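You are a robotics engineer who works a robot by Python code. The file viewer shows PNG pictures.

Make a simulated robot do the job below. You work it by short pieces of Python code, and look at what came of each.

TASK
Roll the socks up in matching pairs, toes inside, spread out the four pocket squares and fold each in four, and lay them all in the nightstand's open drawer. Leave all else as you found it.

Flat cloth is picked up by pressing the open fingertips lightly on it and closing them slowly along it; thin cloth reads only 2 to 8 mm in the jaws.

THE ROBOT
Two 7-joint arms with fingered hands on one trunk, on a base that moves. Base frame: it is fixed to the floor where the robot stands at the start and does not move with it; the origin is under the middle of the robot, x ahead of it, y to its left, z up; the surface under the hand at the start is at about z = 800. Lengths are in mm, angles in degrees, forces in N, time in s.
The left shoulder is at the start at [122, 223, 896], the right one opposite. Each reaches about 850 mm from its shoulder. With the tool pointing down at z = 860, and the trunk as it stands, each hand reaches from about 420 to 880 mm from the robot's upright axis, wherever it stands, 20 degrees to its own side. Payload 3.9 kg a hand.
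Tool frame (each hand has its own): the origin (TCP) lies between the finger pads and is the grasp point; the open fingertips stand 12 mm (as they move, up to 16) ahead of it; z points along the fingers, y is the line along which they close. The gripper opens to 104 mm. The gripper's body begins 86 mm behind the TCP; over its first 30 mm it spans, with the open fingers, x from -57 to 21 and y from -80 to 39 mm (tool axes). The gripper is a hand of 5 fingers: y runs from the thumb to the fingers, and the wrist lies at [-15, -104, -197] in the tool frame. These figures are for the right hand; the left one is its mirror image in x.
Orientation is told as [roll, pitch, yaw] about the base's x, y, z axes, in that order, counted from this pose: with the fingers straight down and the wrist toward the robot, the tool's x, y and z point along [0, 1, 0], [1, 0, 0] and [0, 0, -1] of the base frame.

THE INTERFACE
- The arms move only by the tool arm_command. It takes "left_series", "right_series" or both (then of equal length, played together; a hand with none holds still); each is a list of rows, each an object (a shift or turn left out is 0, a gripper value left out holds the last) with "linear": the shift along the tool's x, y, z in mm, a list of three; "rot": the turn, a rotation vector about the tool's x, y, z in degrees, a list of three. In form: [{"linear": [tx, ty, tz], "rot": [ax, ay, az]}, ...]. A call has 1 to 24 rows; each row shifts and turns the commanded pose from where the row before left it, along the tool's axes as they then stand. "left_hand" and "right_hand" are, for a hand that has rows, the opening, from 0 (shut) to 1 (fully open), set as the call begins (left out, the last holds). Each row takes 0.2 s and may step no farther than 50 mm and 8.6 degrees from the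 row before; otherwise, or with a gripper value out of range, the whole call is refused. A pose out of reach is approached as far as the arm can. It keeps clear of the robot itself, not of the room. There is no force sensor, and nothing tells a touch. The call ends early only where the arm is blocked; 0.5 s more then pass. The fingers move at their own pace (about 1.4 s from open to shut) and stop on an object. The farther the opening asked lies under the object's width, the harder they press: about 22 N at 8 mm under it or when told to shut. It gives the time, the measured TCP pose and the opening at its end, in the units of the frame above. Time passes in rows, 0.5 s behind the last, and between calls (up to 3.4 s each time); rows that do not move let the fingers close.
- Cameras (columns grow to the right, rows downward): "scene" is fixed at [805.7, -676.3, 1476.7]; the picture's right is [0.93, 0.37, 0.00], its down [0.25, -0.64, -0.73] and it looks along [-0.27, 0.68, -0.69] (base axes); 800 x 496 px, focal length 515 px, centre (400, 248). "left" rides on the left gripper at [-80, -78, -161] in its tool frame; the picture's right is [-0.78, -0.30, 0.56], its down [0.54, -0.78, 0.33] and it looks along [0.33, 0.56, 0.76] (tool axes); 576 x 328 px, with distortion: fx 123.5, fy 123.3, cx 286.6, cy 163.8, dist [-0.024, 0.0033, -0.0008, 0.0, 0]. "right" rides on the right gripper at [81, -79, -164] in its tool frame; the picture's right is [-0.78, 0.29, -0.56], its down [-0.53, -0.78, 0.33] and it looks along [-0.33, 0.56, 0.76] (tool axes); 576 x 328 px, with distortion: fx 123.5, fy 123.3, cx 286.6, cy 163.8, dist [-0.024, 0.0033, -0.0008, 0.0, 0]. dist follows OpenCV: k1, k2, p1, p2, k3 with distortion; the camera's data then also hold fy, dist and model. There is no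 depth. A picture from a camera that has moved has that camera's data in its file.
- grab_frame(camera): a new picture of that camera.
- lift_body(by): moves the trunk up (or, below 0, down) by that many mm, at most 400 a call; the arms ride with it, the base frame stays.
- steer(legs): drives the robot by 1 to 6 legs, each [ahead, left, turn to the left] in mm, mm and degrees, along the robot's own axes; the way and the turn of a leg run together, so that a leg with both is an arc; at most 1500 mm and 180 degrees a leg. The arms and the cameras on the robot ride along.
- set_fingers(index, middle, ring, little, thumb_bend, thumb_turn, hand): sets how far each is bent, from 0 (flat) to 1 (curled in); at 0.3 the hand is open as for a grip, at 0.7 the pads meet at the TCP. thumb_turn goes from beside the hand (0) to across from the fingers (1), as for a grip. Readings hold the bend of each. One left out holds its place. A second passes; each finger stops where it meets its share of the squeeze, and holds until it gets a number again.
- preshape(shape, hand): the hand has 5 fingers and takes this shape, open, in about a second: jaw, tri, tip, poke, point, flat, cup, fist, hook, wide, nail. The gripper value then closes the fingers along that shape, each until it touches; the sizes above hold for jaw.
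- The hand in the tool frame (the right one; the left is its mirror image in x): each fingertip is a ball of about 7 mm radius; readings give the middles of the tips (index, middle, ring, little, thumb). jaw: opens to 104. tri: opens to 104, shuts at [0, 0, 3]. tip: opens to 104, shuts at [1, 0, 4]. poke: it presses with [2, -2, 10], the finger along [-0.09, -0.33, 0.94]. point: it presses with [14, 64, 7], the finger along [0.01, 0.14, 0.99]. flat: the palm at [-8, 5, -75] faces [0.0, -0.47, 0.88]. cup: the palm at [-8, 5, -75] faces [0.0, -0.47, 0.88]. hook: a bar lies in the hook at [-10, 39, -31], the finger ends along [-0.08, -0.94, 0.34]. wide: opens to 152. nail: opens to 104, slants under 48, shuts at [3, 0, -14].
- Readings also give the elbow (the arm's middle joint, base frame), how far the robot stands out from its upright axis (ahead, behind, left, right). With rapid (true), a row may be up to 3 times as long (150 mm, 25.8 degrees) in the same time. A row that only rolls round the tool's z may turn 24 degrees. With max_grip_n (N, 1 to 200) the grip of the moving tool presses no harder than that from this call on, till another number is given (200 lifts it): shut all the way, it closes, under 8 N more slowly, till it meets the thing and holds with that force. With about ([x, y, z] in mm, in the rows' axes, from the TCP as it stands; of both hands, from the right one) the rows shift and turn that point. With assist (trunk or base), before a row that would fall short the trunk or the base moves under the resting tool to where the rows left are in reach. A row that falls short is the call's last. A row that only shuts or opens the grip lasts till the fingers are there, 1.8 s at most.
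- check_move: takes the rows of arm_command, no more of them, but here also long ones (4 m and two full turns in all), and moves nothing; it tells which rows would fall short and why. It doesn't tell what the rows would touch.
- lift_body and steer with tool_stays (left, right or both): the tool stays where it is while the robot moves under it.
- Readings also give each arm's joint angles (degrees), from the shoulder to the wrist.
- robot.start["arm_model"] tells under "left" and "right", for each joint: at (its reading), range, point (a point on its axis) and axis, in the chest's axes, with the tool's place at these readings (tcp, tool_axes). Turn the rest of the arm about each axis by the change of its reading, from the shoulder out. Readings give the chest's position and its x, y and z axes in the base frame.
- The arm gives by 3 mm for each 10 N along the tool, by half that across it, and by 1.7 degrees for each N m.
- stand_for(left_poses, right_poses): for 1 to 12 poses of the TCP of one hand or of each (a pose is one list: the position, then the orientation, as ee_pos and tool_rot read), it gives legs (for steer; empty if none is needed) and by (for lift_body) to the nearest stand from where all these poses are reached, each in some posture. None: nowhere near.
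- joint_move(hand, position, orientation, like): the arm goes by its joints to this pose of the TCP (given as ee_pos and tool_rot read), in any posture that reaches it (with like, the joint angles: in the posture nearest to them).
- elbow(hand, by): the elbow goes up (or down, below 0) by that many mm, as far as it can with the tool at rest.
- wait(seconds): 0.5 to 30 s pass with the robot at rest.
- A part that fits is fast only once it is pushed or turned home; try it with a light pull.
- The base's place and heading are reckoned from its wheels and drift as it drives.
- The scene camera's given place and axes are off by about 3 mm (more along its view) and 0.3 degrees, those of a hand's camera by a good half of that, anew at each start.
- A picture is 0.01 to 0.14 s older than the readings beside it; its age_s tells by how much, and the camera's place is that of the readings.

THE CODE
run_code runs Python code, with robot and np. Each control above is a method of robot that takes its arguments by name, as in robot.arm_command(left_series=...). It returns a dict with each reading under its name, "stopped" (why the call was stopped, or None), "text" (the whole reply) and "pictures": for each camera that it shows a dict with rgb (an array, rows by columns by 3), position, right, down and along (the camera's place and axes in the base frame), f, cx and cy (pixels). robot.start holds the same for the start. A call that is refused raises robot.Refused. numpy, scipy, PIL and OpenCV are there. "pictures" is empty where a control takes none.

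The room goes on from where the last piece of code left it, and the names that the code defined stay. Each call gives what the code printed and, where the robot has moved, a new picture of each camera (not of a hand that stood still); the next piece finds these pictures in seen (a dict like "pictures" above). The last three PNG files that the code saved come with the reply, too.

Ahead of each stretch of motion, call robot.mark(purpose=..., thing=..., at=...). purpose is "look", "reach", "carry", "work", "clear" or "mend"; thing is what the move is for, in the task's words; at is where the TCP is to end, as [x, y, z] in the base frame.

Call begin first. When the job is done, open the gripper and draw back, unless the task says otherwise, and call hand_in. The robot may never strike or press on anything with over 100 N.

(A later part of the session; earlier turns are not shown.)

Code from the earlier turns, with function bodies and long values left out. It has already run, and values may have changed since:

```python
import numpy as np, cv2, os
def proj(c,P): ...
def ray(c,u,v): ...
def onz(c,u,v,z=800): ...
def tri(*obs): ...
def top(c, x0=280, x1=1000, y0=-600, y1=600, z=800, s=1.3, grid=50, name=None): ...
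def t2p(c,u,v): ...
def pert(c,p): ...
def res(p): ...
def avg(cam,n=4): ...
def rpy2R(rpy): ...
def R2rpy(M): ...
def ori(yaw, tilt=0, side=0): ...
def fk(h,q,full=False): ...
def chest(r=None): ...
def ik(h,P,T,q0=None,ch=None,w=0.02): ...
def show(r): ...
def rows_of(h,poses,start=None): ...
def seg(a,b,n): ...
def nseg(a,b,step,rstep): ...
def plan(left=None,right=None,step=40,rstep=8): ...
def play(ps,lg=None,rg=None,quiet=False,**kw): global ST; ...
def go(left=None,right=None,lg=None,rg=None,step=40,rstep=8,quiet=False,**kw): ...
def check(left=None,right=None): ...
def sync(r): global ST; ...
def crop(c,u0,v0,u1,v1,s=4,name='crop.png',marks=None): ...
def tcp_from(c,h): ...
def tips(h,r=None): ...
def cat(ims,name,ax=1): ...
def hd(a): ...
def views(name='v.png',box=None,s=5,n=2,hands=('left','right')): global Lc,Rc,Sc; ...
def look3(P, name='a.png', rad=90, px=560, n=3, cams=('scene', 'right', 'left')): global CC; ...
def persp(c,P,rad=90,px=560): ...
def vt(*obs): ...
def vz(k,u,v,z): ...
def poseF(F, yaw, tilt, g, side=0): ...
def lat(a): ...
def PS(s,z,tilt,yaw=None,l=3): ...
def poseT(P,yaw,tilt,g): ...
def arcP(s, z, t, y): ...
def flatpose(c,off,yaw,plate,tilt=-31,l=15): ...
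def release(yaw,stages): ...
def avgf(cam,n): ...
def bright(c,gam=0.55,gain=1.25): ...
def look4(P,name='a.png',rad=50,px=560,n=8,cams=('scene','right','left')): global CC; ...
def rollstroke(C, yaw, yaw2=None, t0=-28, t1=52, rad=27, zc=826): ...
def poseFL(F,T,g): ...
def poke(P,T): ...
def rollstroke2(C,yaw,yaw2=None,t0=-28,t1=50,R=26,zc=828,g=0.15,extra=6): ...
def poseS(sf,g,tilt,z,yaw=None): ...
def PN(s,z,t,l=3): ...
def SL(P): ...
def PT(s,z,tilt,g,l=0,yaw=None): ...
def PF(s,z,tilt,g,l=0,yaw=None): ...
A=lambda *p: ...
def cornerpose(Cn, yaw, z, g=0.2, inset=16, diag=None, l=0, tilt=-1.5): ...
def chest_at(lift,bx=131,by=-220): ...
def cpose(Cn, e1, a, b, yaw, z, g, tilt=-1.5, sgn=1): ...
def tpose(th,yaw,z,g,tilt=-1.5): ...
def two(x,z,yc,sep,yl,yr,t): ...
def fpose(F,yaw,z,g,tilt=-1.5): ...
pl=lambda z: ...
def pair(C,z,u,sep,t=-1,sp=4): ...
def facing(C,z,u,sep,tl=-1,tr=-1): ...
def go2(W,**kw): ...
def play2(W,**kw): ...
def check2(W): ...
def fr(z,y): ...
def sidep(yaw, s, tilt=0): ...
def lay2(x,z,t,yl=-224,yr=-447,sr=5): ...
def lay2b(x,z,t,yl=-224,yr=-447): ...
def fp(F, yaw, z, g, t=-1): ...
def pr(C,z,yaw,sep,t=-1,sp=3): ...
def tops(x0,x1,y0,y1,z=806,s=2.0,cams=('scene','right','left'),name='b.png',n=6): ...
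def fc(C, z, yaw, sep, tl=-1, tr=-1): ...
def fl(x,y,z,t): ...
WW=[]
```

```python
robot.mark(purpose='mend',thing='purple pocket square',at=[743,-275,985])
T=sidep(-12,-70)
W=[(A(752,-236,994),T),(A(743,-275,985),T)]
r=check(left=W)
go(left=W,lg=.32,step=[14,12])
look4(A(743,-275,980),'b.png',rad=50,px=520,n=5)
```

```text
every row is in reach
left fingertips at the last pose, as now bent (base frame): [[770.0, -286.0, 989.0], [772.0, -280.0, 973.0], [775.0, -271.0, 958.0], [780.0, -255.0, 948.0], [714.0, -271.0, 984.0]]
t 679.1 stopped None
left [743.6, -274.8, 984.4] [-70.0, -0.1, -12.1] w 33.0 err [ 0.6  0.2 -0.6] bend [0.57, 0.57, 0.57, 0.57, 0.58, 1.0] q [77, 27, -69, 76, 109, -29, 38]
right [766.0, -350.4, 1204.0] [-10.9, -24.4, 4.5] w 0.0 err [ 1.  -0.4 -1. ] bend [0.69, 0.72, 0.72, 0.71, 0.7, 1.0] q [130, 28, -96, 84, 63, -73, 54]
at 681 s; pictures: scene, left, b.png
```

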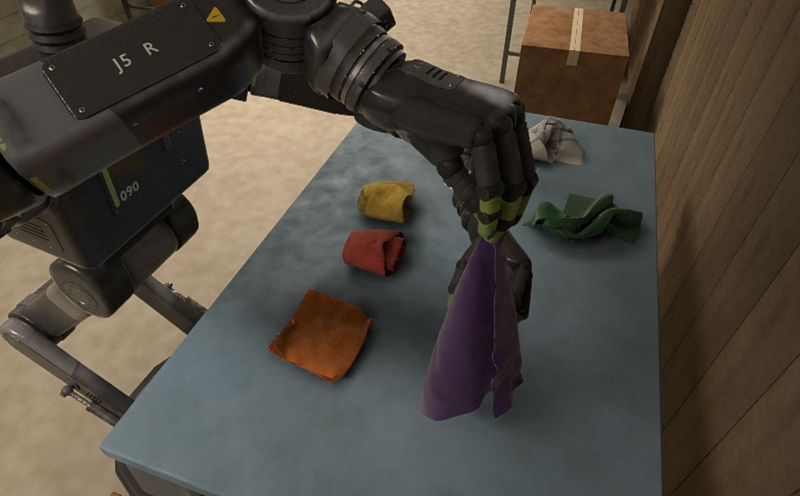

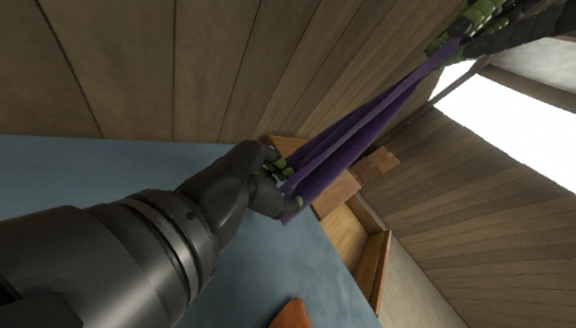

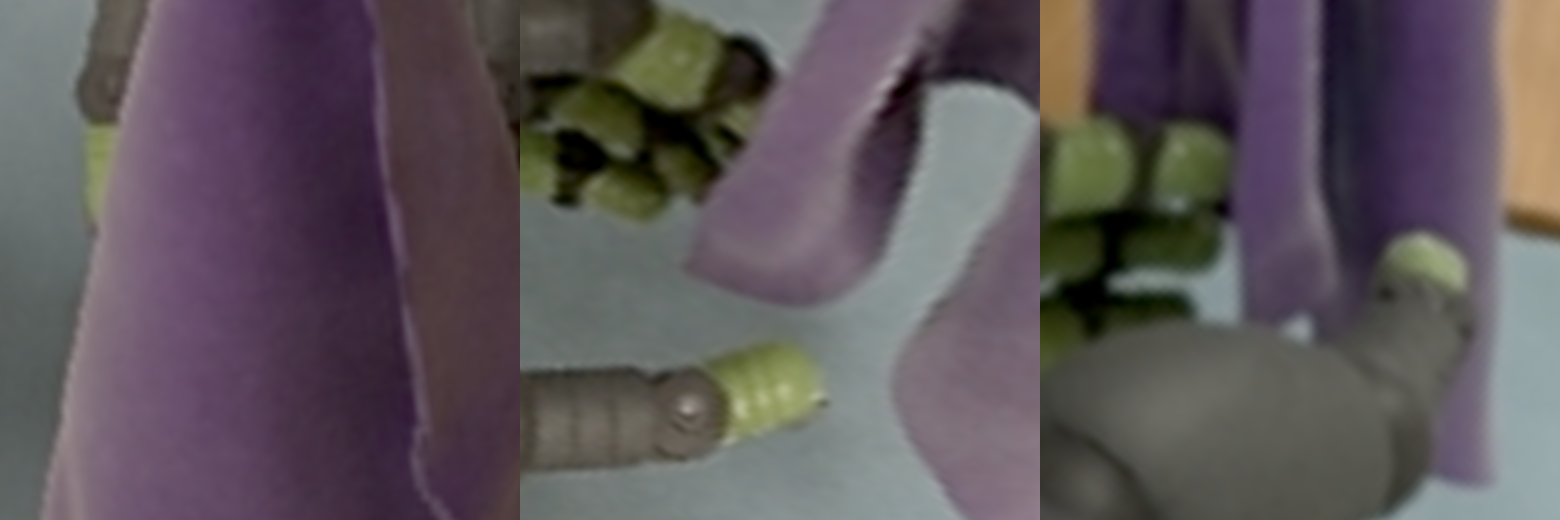

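```python
play(dict(left=[(A(743,-275,985),T)]*5),lg=0,max_grip_n=7,quiet=True)
robot.mark(purpose='work',thing='purple pocket square',at=[870,-448,1095])
WW=[]
for f in (0.25,0.5,0.75,1.0):
    R=A(765,-350,1205)*(1-f)+A(870,-448,1095)*f
    a=np.radians(19+71*f)
    WW.append(((R+A(-22*(1-f),np.sin(a)*228,-np.cos(a)*228),sidep(-12*(1-f),-70*(1-f),-28*f)),(R,sidep(0,-10*(1-f),-25-3*f))))
if check2(WW):
    go2(WW,step=26)
    robot.wait(seconds=0.5)
    look4(A(865,-335,960),'a.png',rad=200,px=640,n=5)
```

```text
every row is in reach
left fingertips at the last pose, as now bent (base frame): [[877.0, -227.0, 1092.0], [876.0, -209.0, 1092.0], [872.0, -192.0, 1094.0], [867.0, -177.0, 1106.0], [867.0, -220.0, 1088.0]]
right fingertips at the last pose, as now bent (base frame): [[875.0, -441.0, 1092.0], [873.0, -459.0, 1091.0], [871.0, -476.0, 1094.0], [867.0, -491.0, 1106.0], [864.0, -448.0, 1087.0]]
t 689.1 stopped None
left [870.5, -220.5, 1094.8] [-0.1, -27.8, -0.2] w 0.0 err [ 0.5 -0.5 -0.2] bend [0.68, 0.71, 0.72, 0.72, 0.7, 1.0] q [114, 6, -100, 58, 52, -56, 68]
right [870.7, -448.8, 1094.1] [-0.2, -27.8, 0.1] w 0.0 err [ 0.7 -0.8 -0.9] bend [0.69, 0.72, 0.72, 0.71, 0.7, 1.0] q [114, 36, -99, 73, 56, -47, 53]
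at 692 s; pictures: scene, right, left, a.png
```

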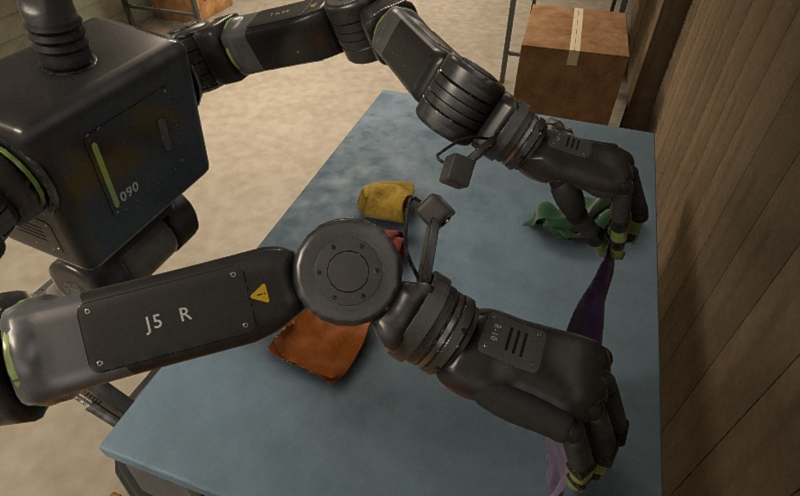

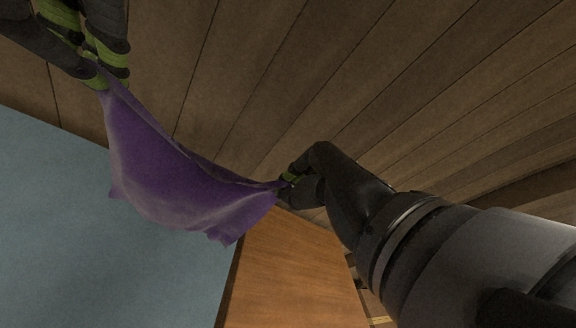

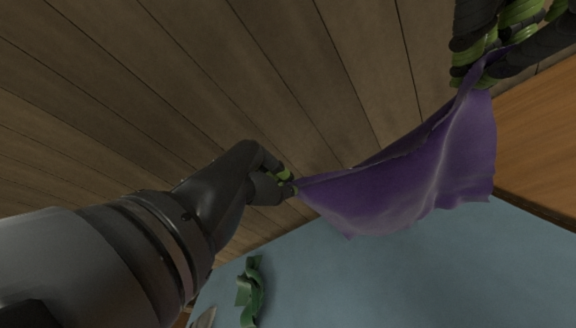

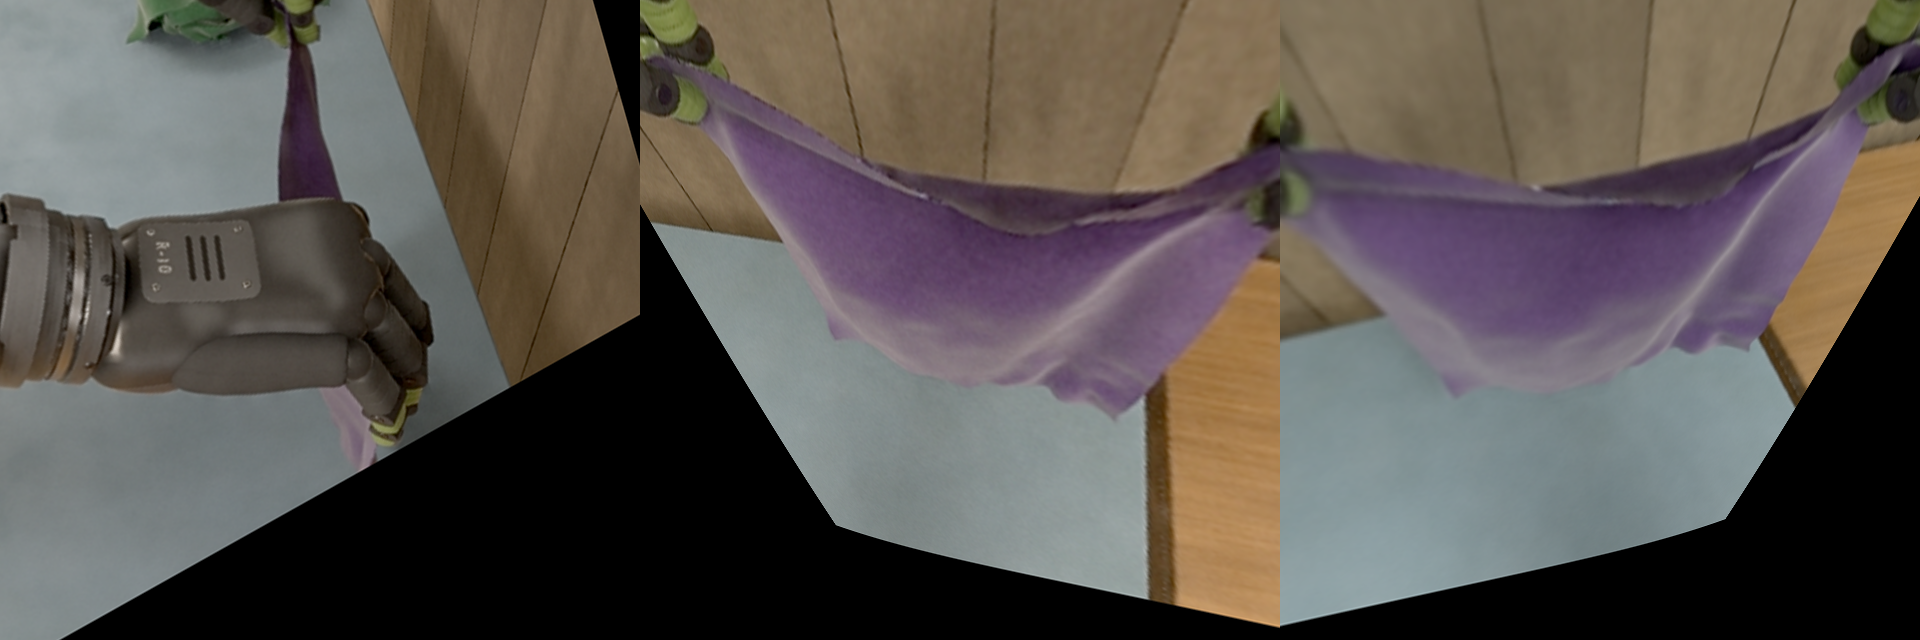

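```python
print(vt(('right',834,338),('left',1456,397)), vt(('right',1116,418),('left',1750,350)), vt(('right',1055,397),('left',1672,345)))
print('sag',vt(('right',1025,235),('left',1680,207)))
```

```text
(array([ 880. , -220.1,  861.3]), [0.2, 0.2]) (array([ 852.5, -453.1,  887. ]), [1.0, 1.0]) (array([ 897.2, -417.2,  813.8]), [6.1, 6.1])
sag (array([ 849.8, -365.6, 1064. ]), [0.5, 0.5])
at 692 s; pictures: none, as the robot has not moved
```

```python
robot.mark(purpose='work',thing='purple pocket square',at=[628,-450,822])
def l2(x,z,t,sep=235,yc=-333): return ((A(x,yc+sep/2,z),ori(0,t)),(A(x,yc-sep/2,z),ori(0,t)))
WW=[l2(900,1060,-30,233),l2(890,1022,-30),l2(815,975,-30),l2(720,900,-32),l2(660,848,-35),l2(628,823,-38)]
if check2(WW):
    go2(WW,step=[16,12,20,24,20,14])
    tops(570,930,-510,-160,z=804,s=2.0,cams=('scene',),name='b.png')
    look4(A(740,-335,815),'c.png',rad=180,px=640,n=5)
```

```text
every row is in reach
left fingertips at the last pose, as now bent (base frame): [[636.0, -222.0, 822.0], [633.0, -204.0, 821.0], [629.0, -187.0, 822.0], [623.0, -172.0, 834.0], [626.0, -215.0, 815.0]]
right fingertips at the last pose, as now bent (base frame): [[633.0, -444.0, 821.0], [631.0, -462.0, 819.0], [628.0, -479.0, 822.0], [623.0, -494.0, 833.0], [623.0, -451.0, 814.0]]
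t 699.2 stopped None
left [629.0, -215.1, 823.2] [0.3, -37.9, -0.2] w 0.0 err [1.  0.4 0.2] bend [0.68, 0.71, 0.72, 0.72, 0.7, 1.0] q [90, 13, -121, 114, 1, -98, 120]
right [629.1, -450.6, 822.1] [-0.1, -37.6, -0.1] w 0.0 err [ 1.1 -0.1 -0.9] bend [0.69, 0.72, 0.72, 0.71, 0.7, 1.0] q [74, 62, -106, 127, -22, -68, 106]
at 702 s; pictures: scene, right, left, b.png, c.png
```

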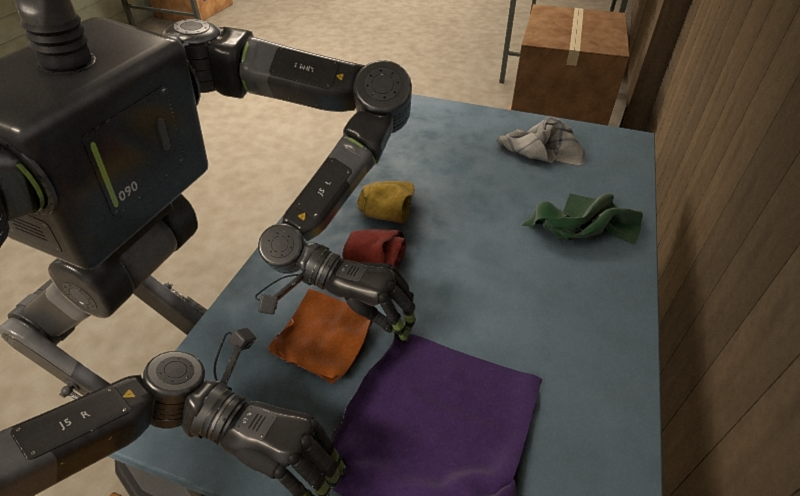

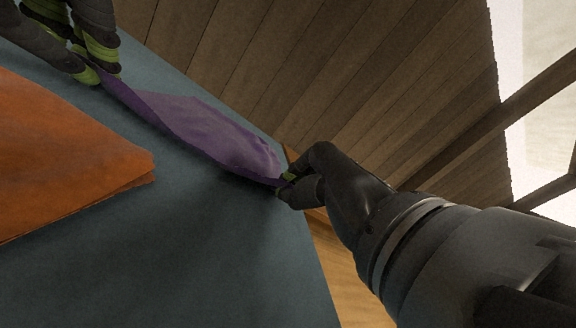

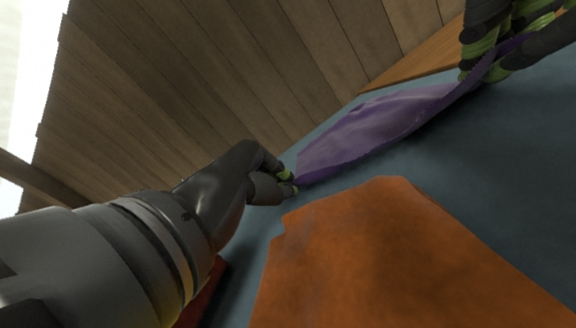

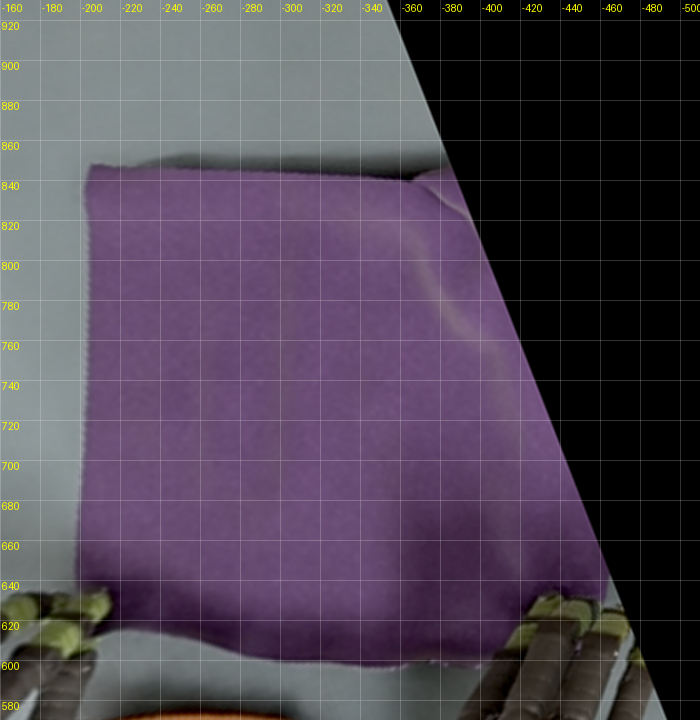

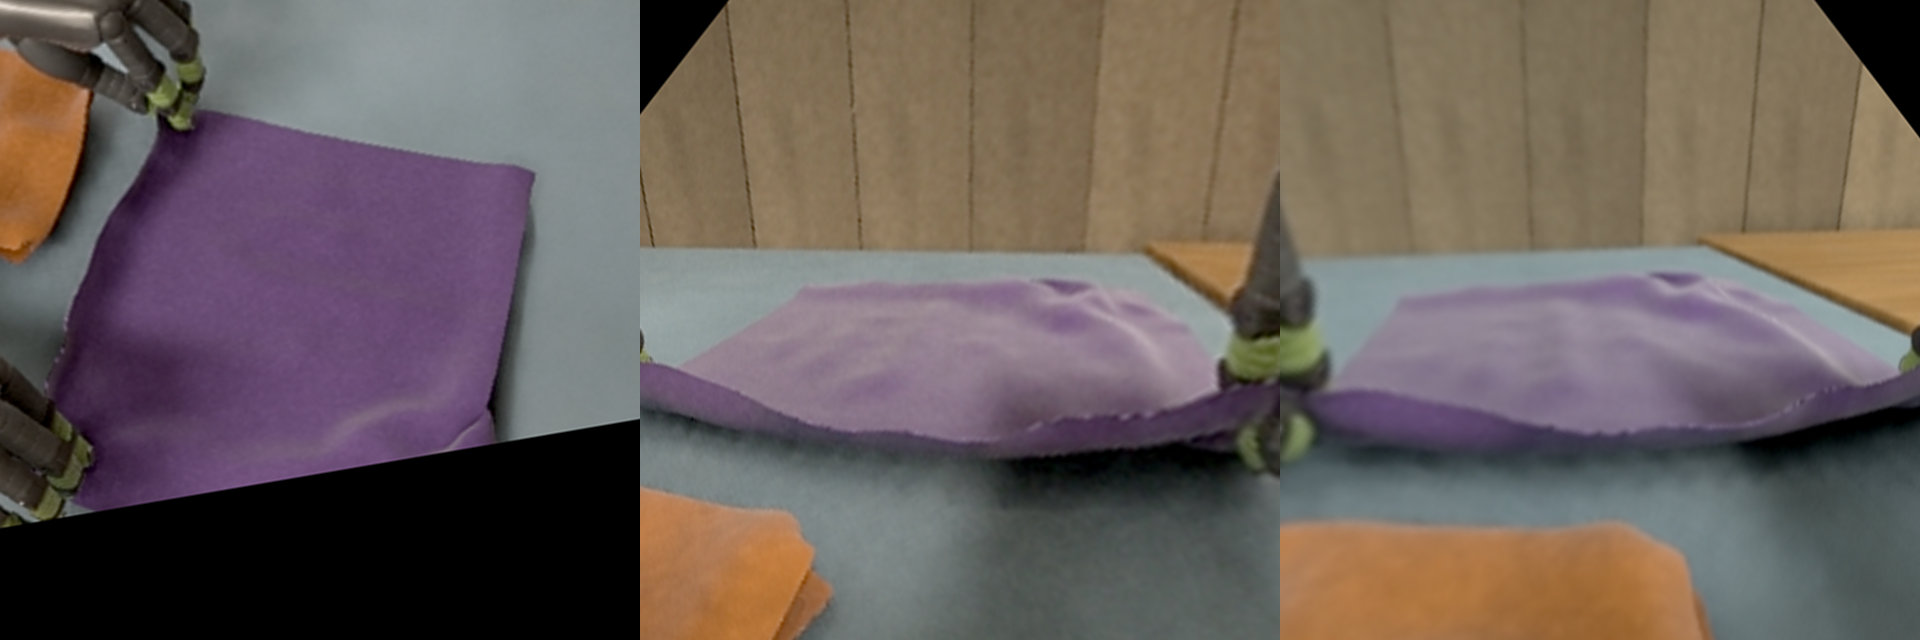

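```python
robot.mark(purpose='clear',thing='purple pocket square',at=[715,-450,905])
WW=[l2(628+dx,823+dz,t) for dx,dz,t in ((-1,2,-38),(-4,4,-38),(-9,6,-38),(-15,8,-38),(-21,13,-37),(-25,24,-34),(-24,42,-29))]
play2(WW,lg=.22,rg=.22,quiet=True)
go2([l2(640,895,-16),l2(715,905,-3,226)],lg=.58,rg=.58)
tops(570,930,-510,-160,z=804,s=1.7,cams=('right','left'),name='b.png')
look4(A(810,-410,810),'c.png',rad=100,px=600,n=8)
```

```text
t 706.4 stopped None
left [716.4, -219.0, 905.4] [0.1, -2.9, -0.1] w 60.4 err [1.4 1.  0.4] bend [0.47, 0.47, 0.47, 0.47, 0.47, 1.0] q [102, 16, -98, 88, 56, -73, 80]
right [716.8, -446.0, 903.4] [0.0, -3.0, 0.0] w 58.1 err [ 1.8  0.  -1.6] bend [0.47, 0.47, 0.47, 0.47, 0.48, 1.0] q [102, 50, -99, 101, 58, -62, 61]
at 706 s; pictures: scene, right, left, b.png, c.png
```

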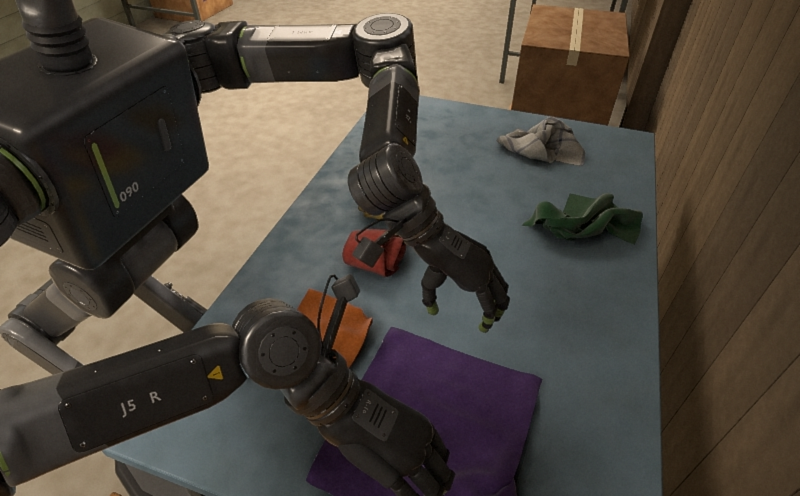

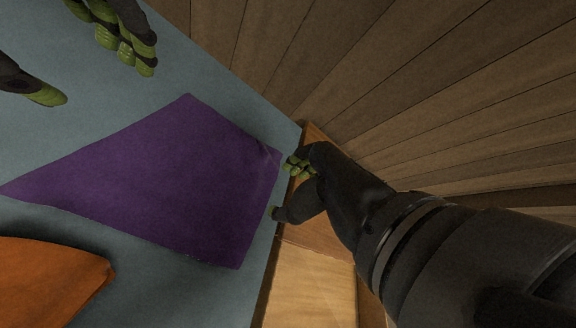

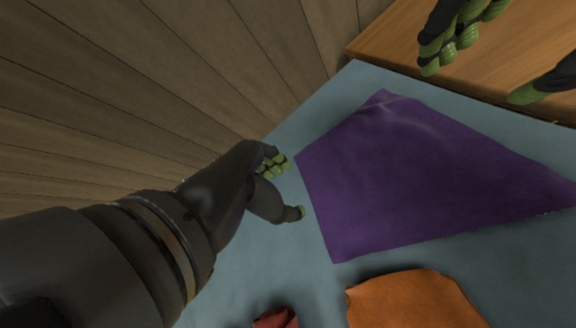

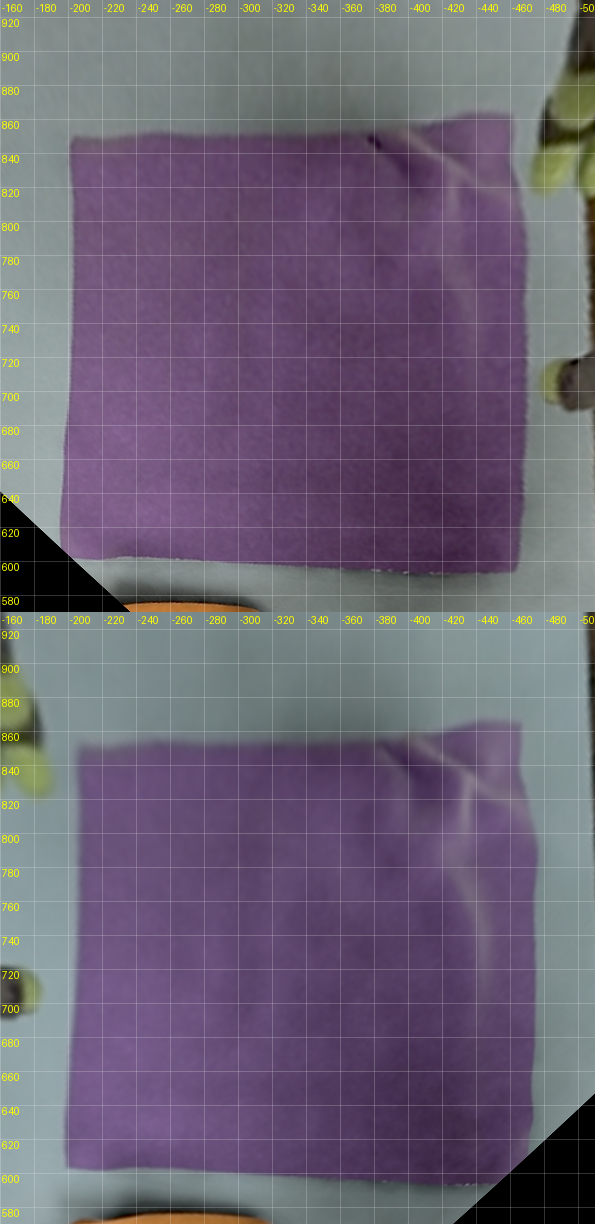

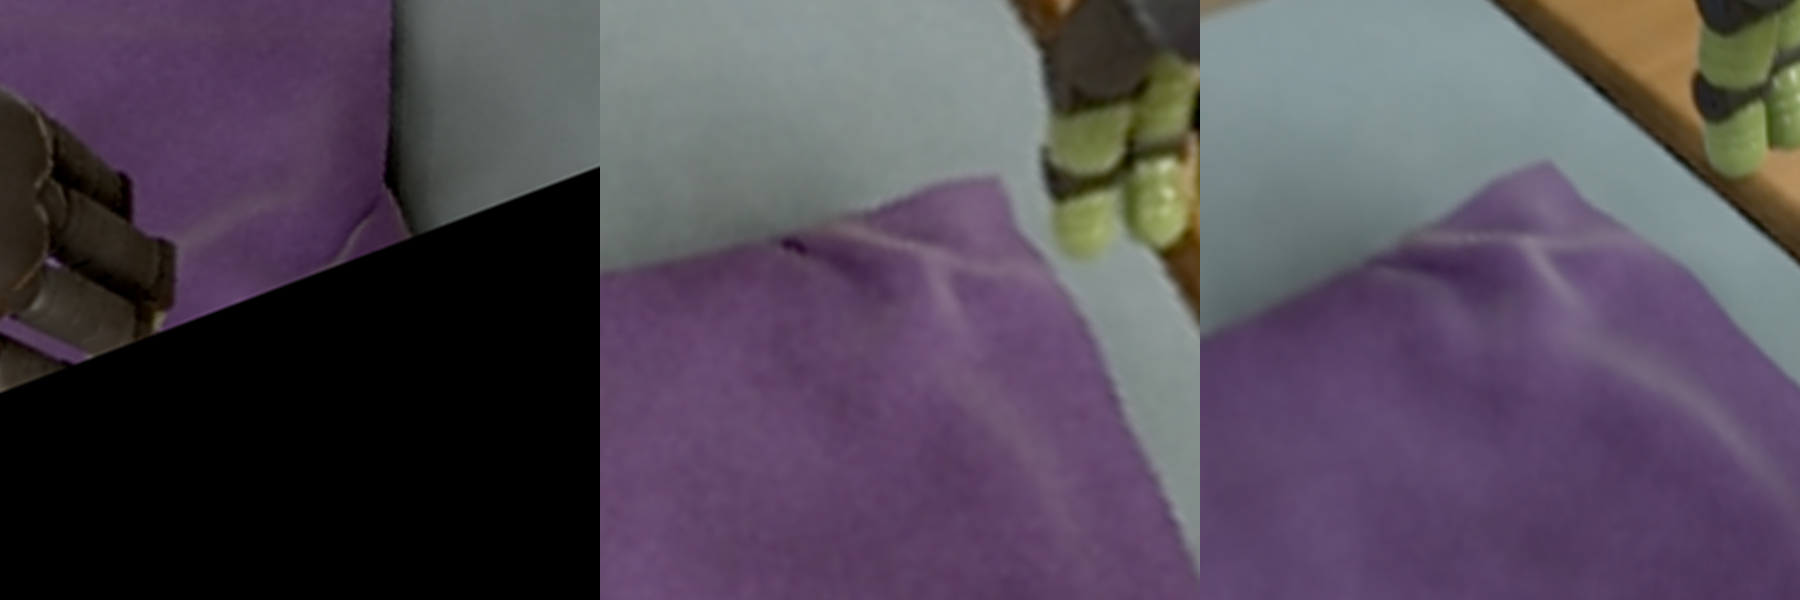

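```python
robot.mark(purpose='work',thing='purple pocket square',at=[729,-444,811])
C=(732,-334); yw0=-1.5; sep=220
W0=[pr(C,850,yw0,sep),pr(C,824,yw0,sep),pr(C,811.3,yw0,sep)]
if check2(W0):
    go2(W0,lg=.58,rg=.58,step=[25,14,7],quiet=True)
    play2([W0[-1]]*7,lg=0,rg=0,max_grip_n=7,quiet=True)
    play2([pr(C,811.3+dz,yw0,sep) for dz in (4,8,13,20,30,42)])
    look4(A(730,-334,825),'c.png',rad=170,px=640,n=5)
```

```text
every row is in reach
left fingertips at the last pose, as now bent (base frame): [[772.0, -232.0, 808.0], [774.0, -215.0, 808.0], [775.0, -198.0, 812.0], [779.0, -184.0, 824.0], [698.0, -220.0, 808.0]]
right fingertips at the last pose, as now bent (base frame): [[766.0, -437.0, 807.0], [767.0, -454.0, 807.0], [768.0, -471.0, 811.0], [771.0, -486.0, 823.0], [692.0, -445.0, 807.0]]
t 713.9 stopped None
left [736.1, -223.6, 853.8] [0.0, -0.9, -4.6] w 0.0 err [1.2 0.4 0.5] bend [0.7, 0.71, 0.72, 0.72, 0.7, 1.0] q [96, 14, -100, 81, 55, -65, 73]
right [730.5, -444.2, 852.4] [0.0, -1.0, 1.7] w 0.0 err [ 1.4 -0.2 -0.9] bend [0.7, 0.71, 0.72, 0.72, 0.7, 1.0] q [96, 47, -100, 94, 57, -57, 58]
at 714 s; pictures: scene, right, left, c.png
```

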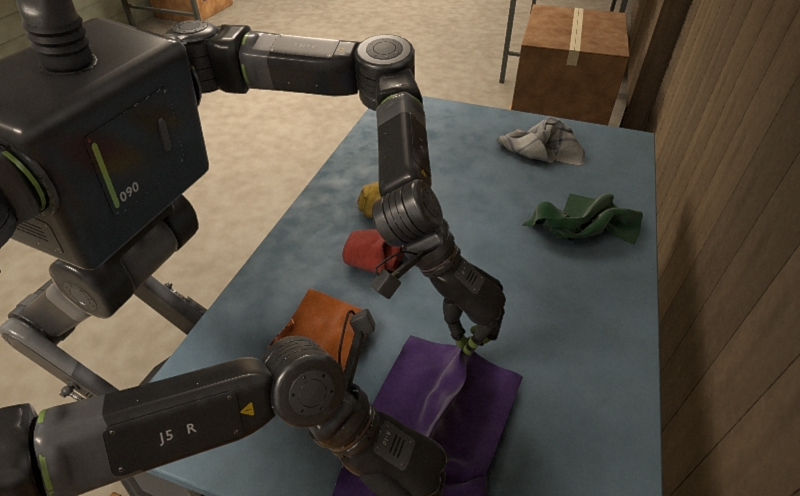

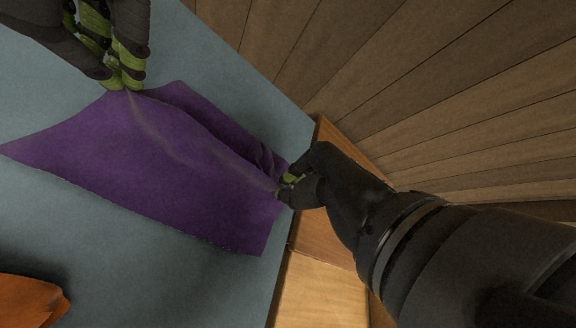

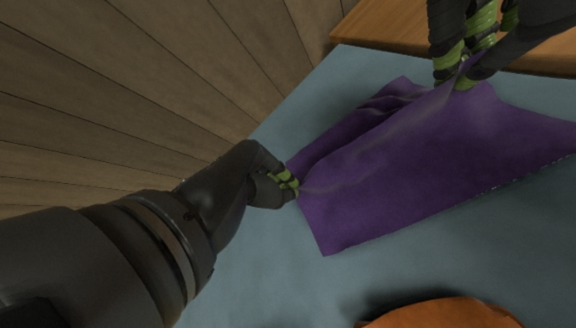

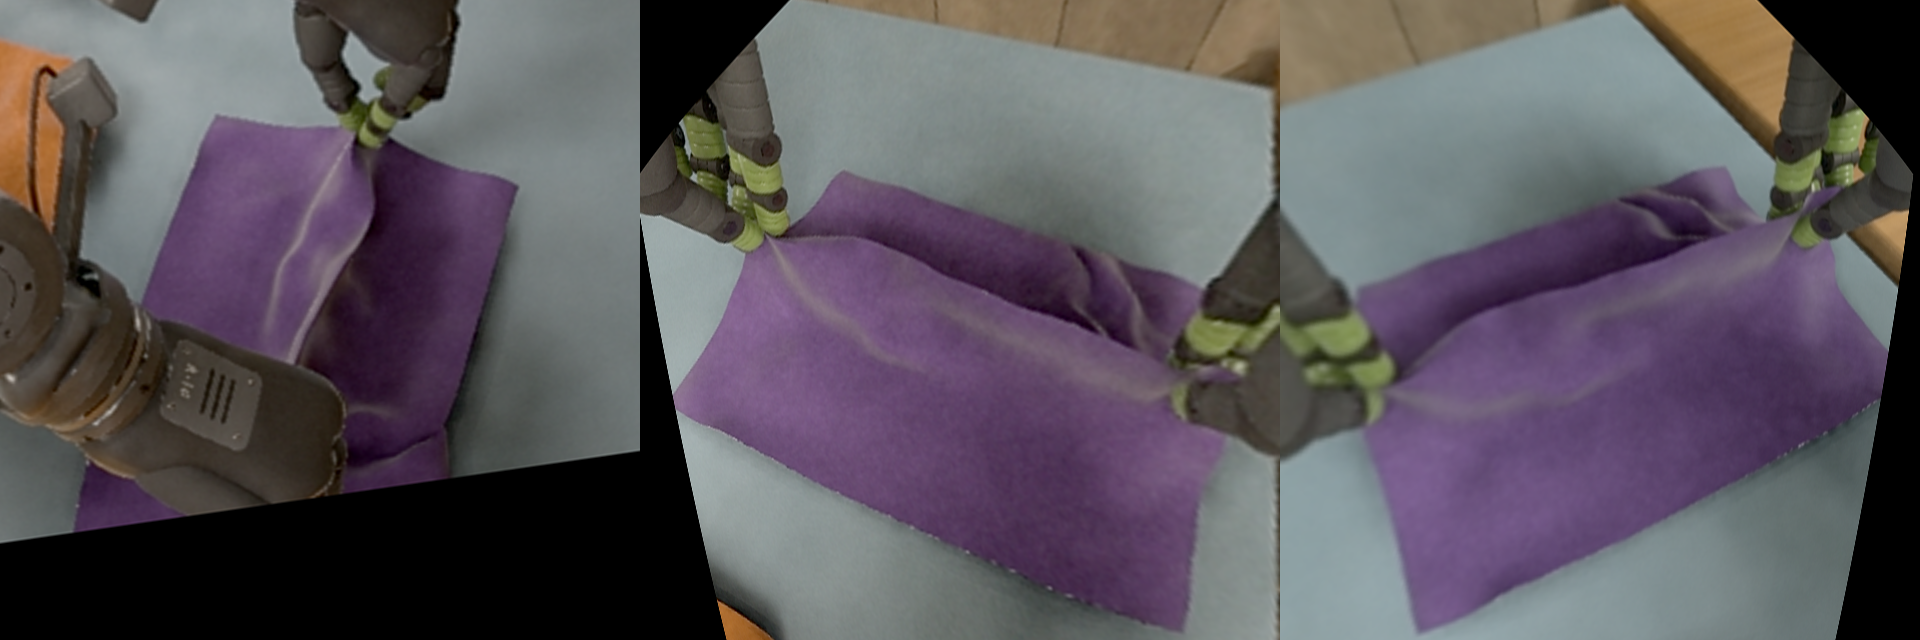

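```python
robot.mark(purpose='work',thing='purple pocket square',at=[740,-445,965])
WW=[pr((734,-334),915,-1,222),pr((740,-334),965,0,223,-3)]
go2(WW,step=[20,18],quiet=True)
robot.wait(seconds=0.5)
look4(A(740,-334,895),'c.png',rad=165,px=660,n=5)
```

```text
at 717 s; pictures: scene, right, left, c.png
```

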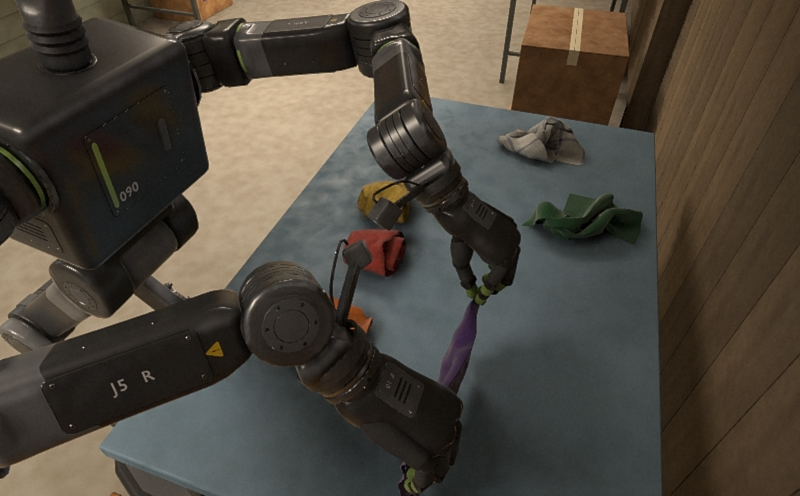

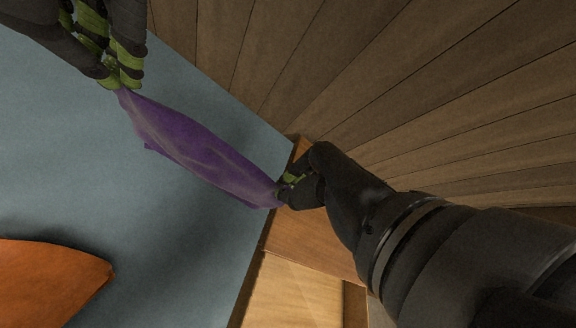

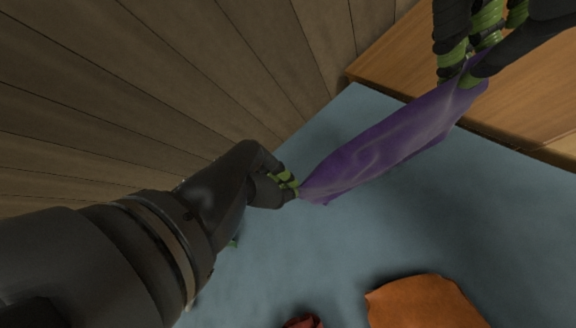

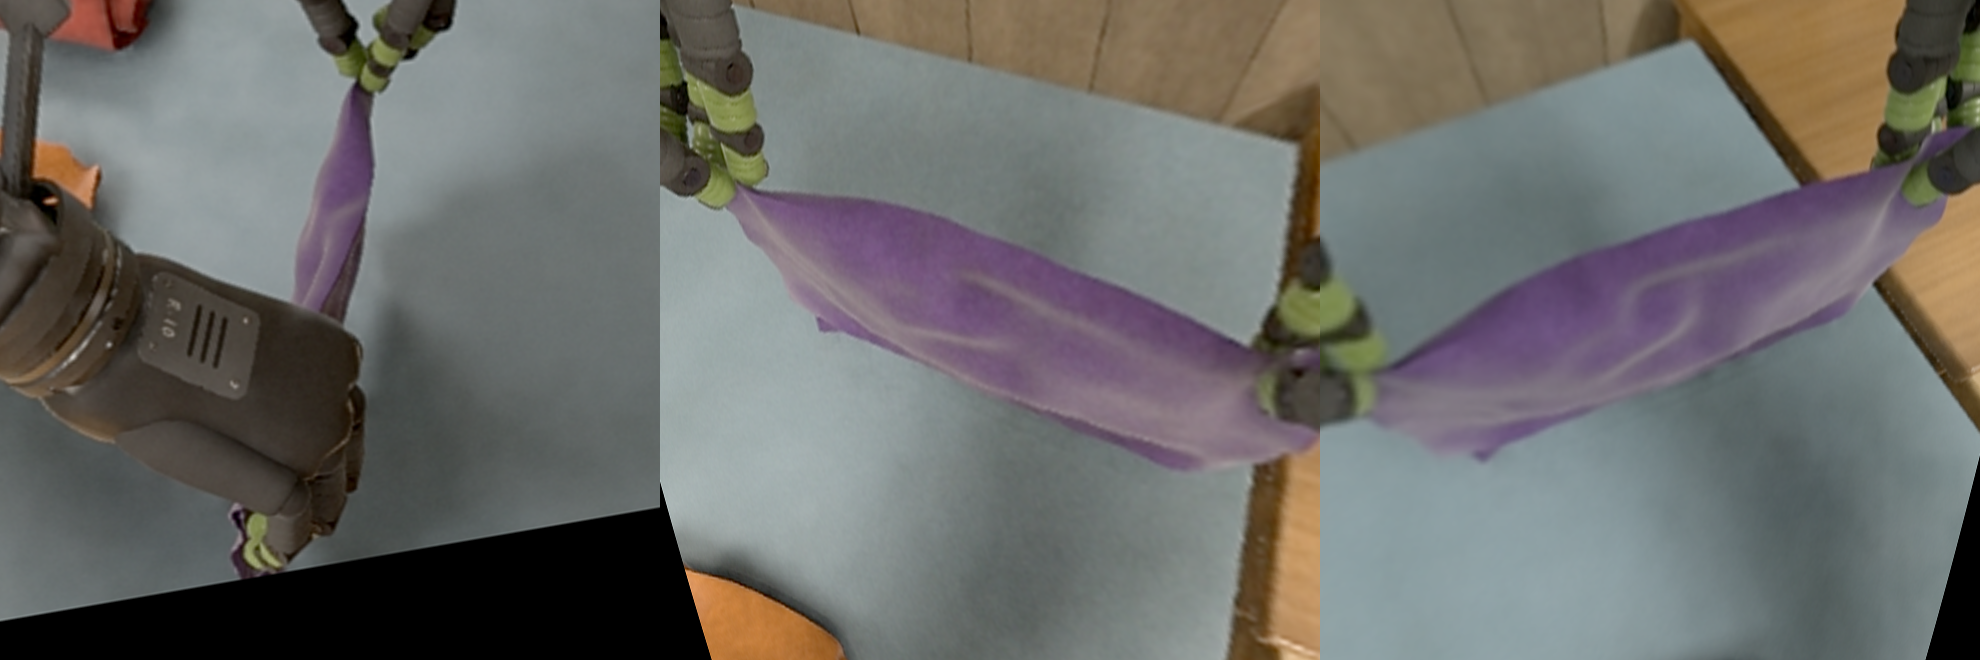

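```python
print(vt(('right',820,331),('left',1483,460)), vt(('right',1185,470),('left',1848,312)))
robot.mark(purpose='work',thing='purple pocket square',at=[628,-445,826])
WW=[pr((795,-334),958,0,223,-18),pr((808,-334),938,0,223,-25),pr((792,-334),912,0,223,-25),pr((725,-334),895,0,223,-25),pr((672,-334),860,0,223,-25),pr((628,-334),826,0,223,-25)]
if check2(WW):
    go2(WW,step=[20,10,10,16,16,14])
    tops(570,800,-510,-160,z=806,s=2.0,cams=('scene',),name='b.png')
    look4(A(690,-335,815),'c.png',rad=170,px=640,n=5)
```

```text
(array([ 724.9, -225.3,  835.8]), [1.6, 1.6]) (array([ 718.2, -450.5,  860.6]), [0.1, 0.1])
every row is in reach
left fingertips at the last pose, as now bent (base frame): [[632.0, -228.0, 823.0], [633.0, -210.0, 822.0], [630.0, -193.0, 826.0], [628.0, -178.0, 838.0], [622.0, -220.0, 818.0]]
right fingertips at the last pose, as now bent (base frame): [[631.0, -440.0, 822.0], [631.0, -457.0, 822.0], [630.0, -474.0, 826.0], [628.0, -489.0, 837.0], [620.0, -447.0, 817.0]]
t 722.0 stopped None
left [629.3, -221.8, 826.5] [-0.1, -24.8, -3.1] w 0.0 err [1.3 0.7 0.5] bend [0.7, 0.71, 0.72, 0.72, 0.7, 1.0] q [88, 19, -109, 115, 12, -87, 107]
right [628.6, -445.6, 825.3] [-0.2, -24.9, 3.2] w 0.0 err [ 0.6 -0.1 -0.7] bend [0.7, 0.71, 0.72, 0.72, 0.7, 1.0] q [77, 64, -98, 127, 2, -60, 91]
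at 725 s; pictures: scene, right, left, b.png, c.png
```

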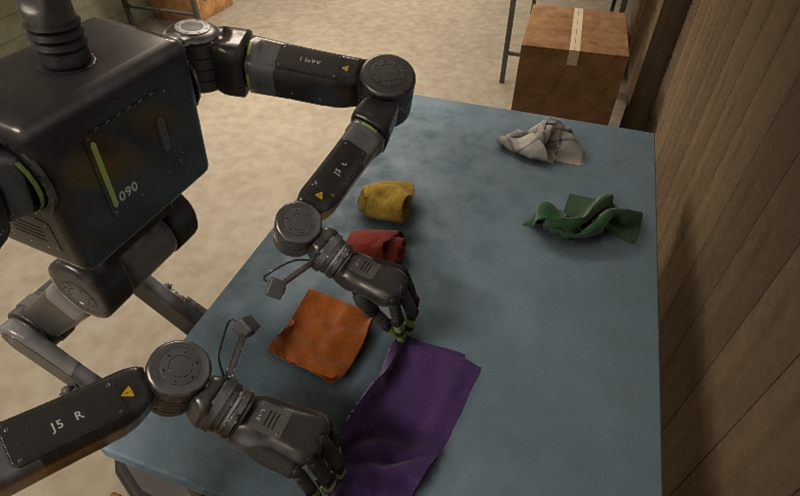

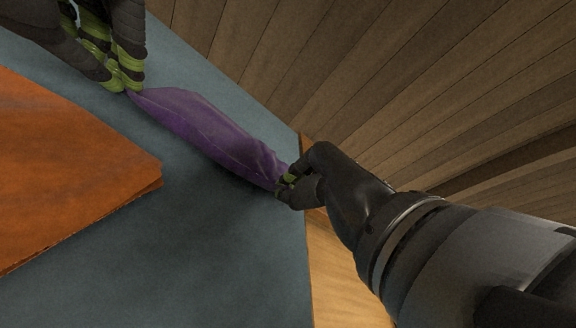

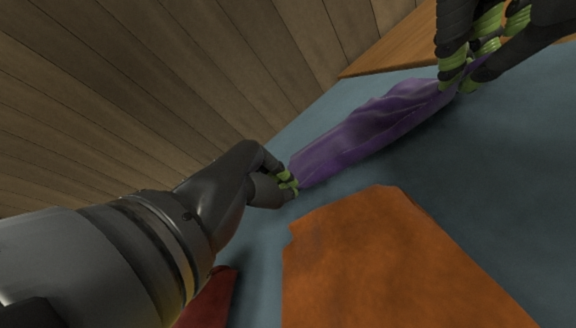

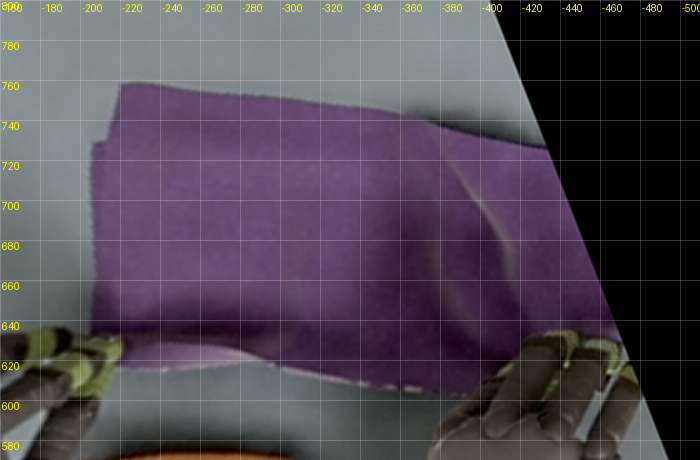

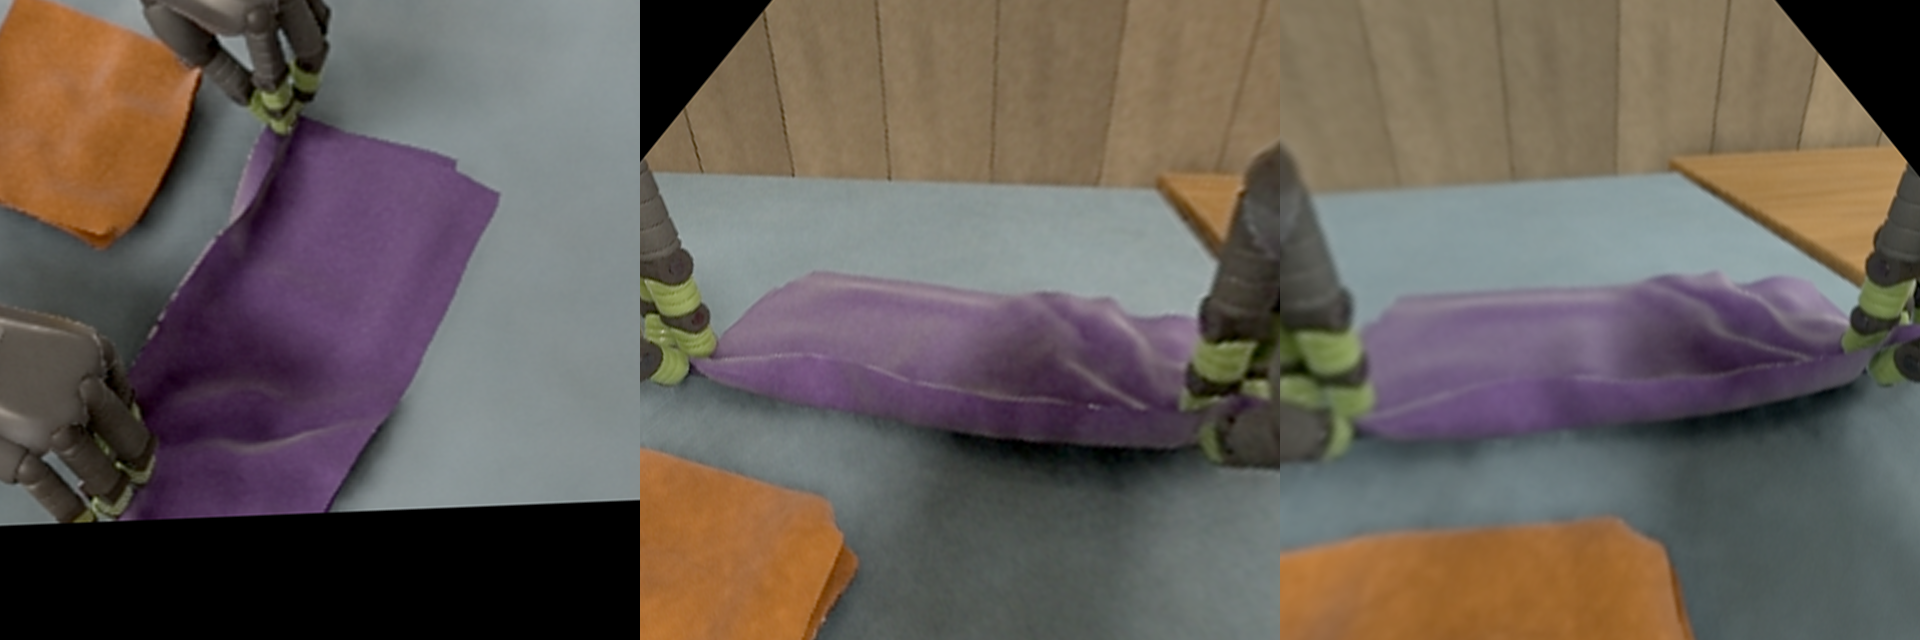

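```python
robot.mark(purpose='mend',thing='purple pocket square',at=[752,-445,826])
WW=[pr((640,-334),880,0,223,-15),pr((635,-334),950,0,223,-5),pr((612,-334),956,0,223,3),pr((604,-334),935,0,223,6),pr((620,-334),910,0,223,6),pr((675,-334),893,0,223,6),pr((718,-334),858,0,223,6),pr((752,-334),826,0,223,6)]
if check2(WW):
    go2(WW,step=[20,20,10,8,10,16,16,14])
    tops(570,800,-510,-160,z=806,s=2.0,cams=('right','left'),name='b.png')
```

```text
every row is in reach
left fingertips at the last pose, as now bent (base frame): [[755.0, -229.0, 822.0], [754.0, -211.0, 821.0], [753.0, -194.0, 826.0], [758.0, -179.0, 838.0], [742.0, -220.0, 823.0]]
right fingertips at the last pose, as now bent (base frame): [[753.0, -440.0, 821.0], [753.0, -457.0, 821.0], [754.0, -474.0, 825.0], [758.0, -489.0, 837.0], [741.0, -447.0, 823.0]]
t 731.9 stopped None
left [753.0, -221.6, 826.2] [0.1, 6.0, -3.1] w 0.0 err [1.  0.9 0.2] bend [0.7, 0.71, 0.72, 0.72, 0.7, 1.0] q [92, 10, -95, 68, 61, -66, 62]
right [752.2, -445.7, 825.6] [-0.1, 6.3, 3.0] w 0.0 err [ 0.2 -0.2 -0.4] bend [0.7, 0.71, 0.72, 0.72, 0.7, 1.0] q [92, 41, -96, 81, 67, -58, 45]
at 732 s; pictures: scene, right, left, b.png
```

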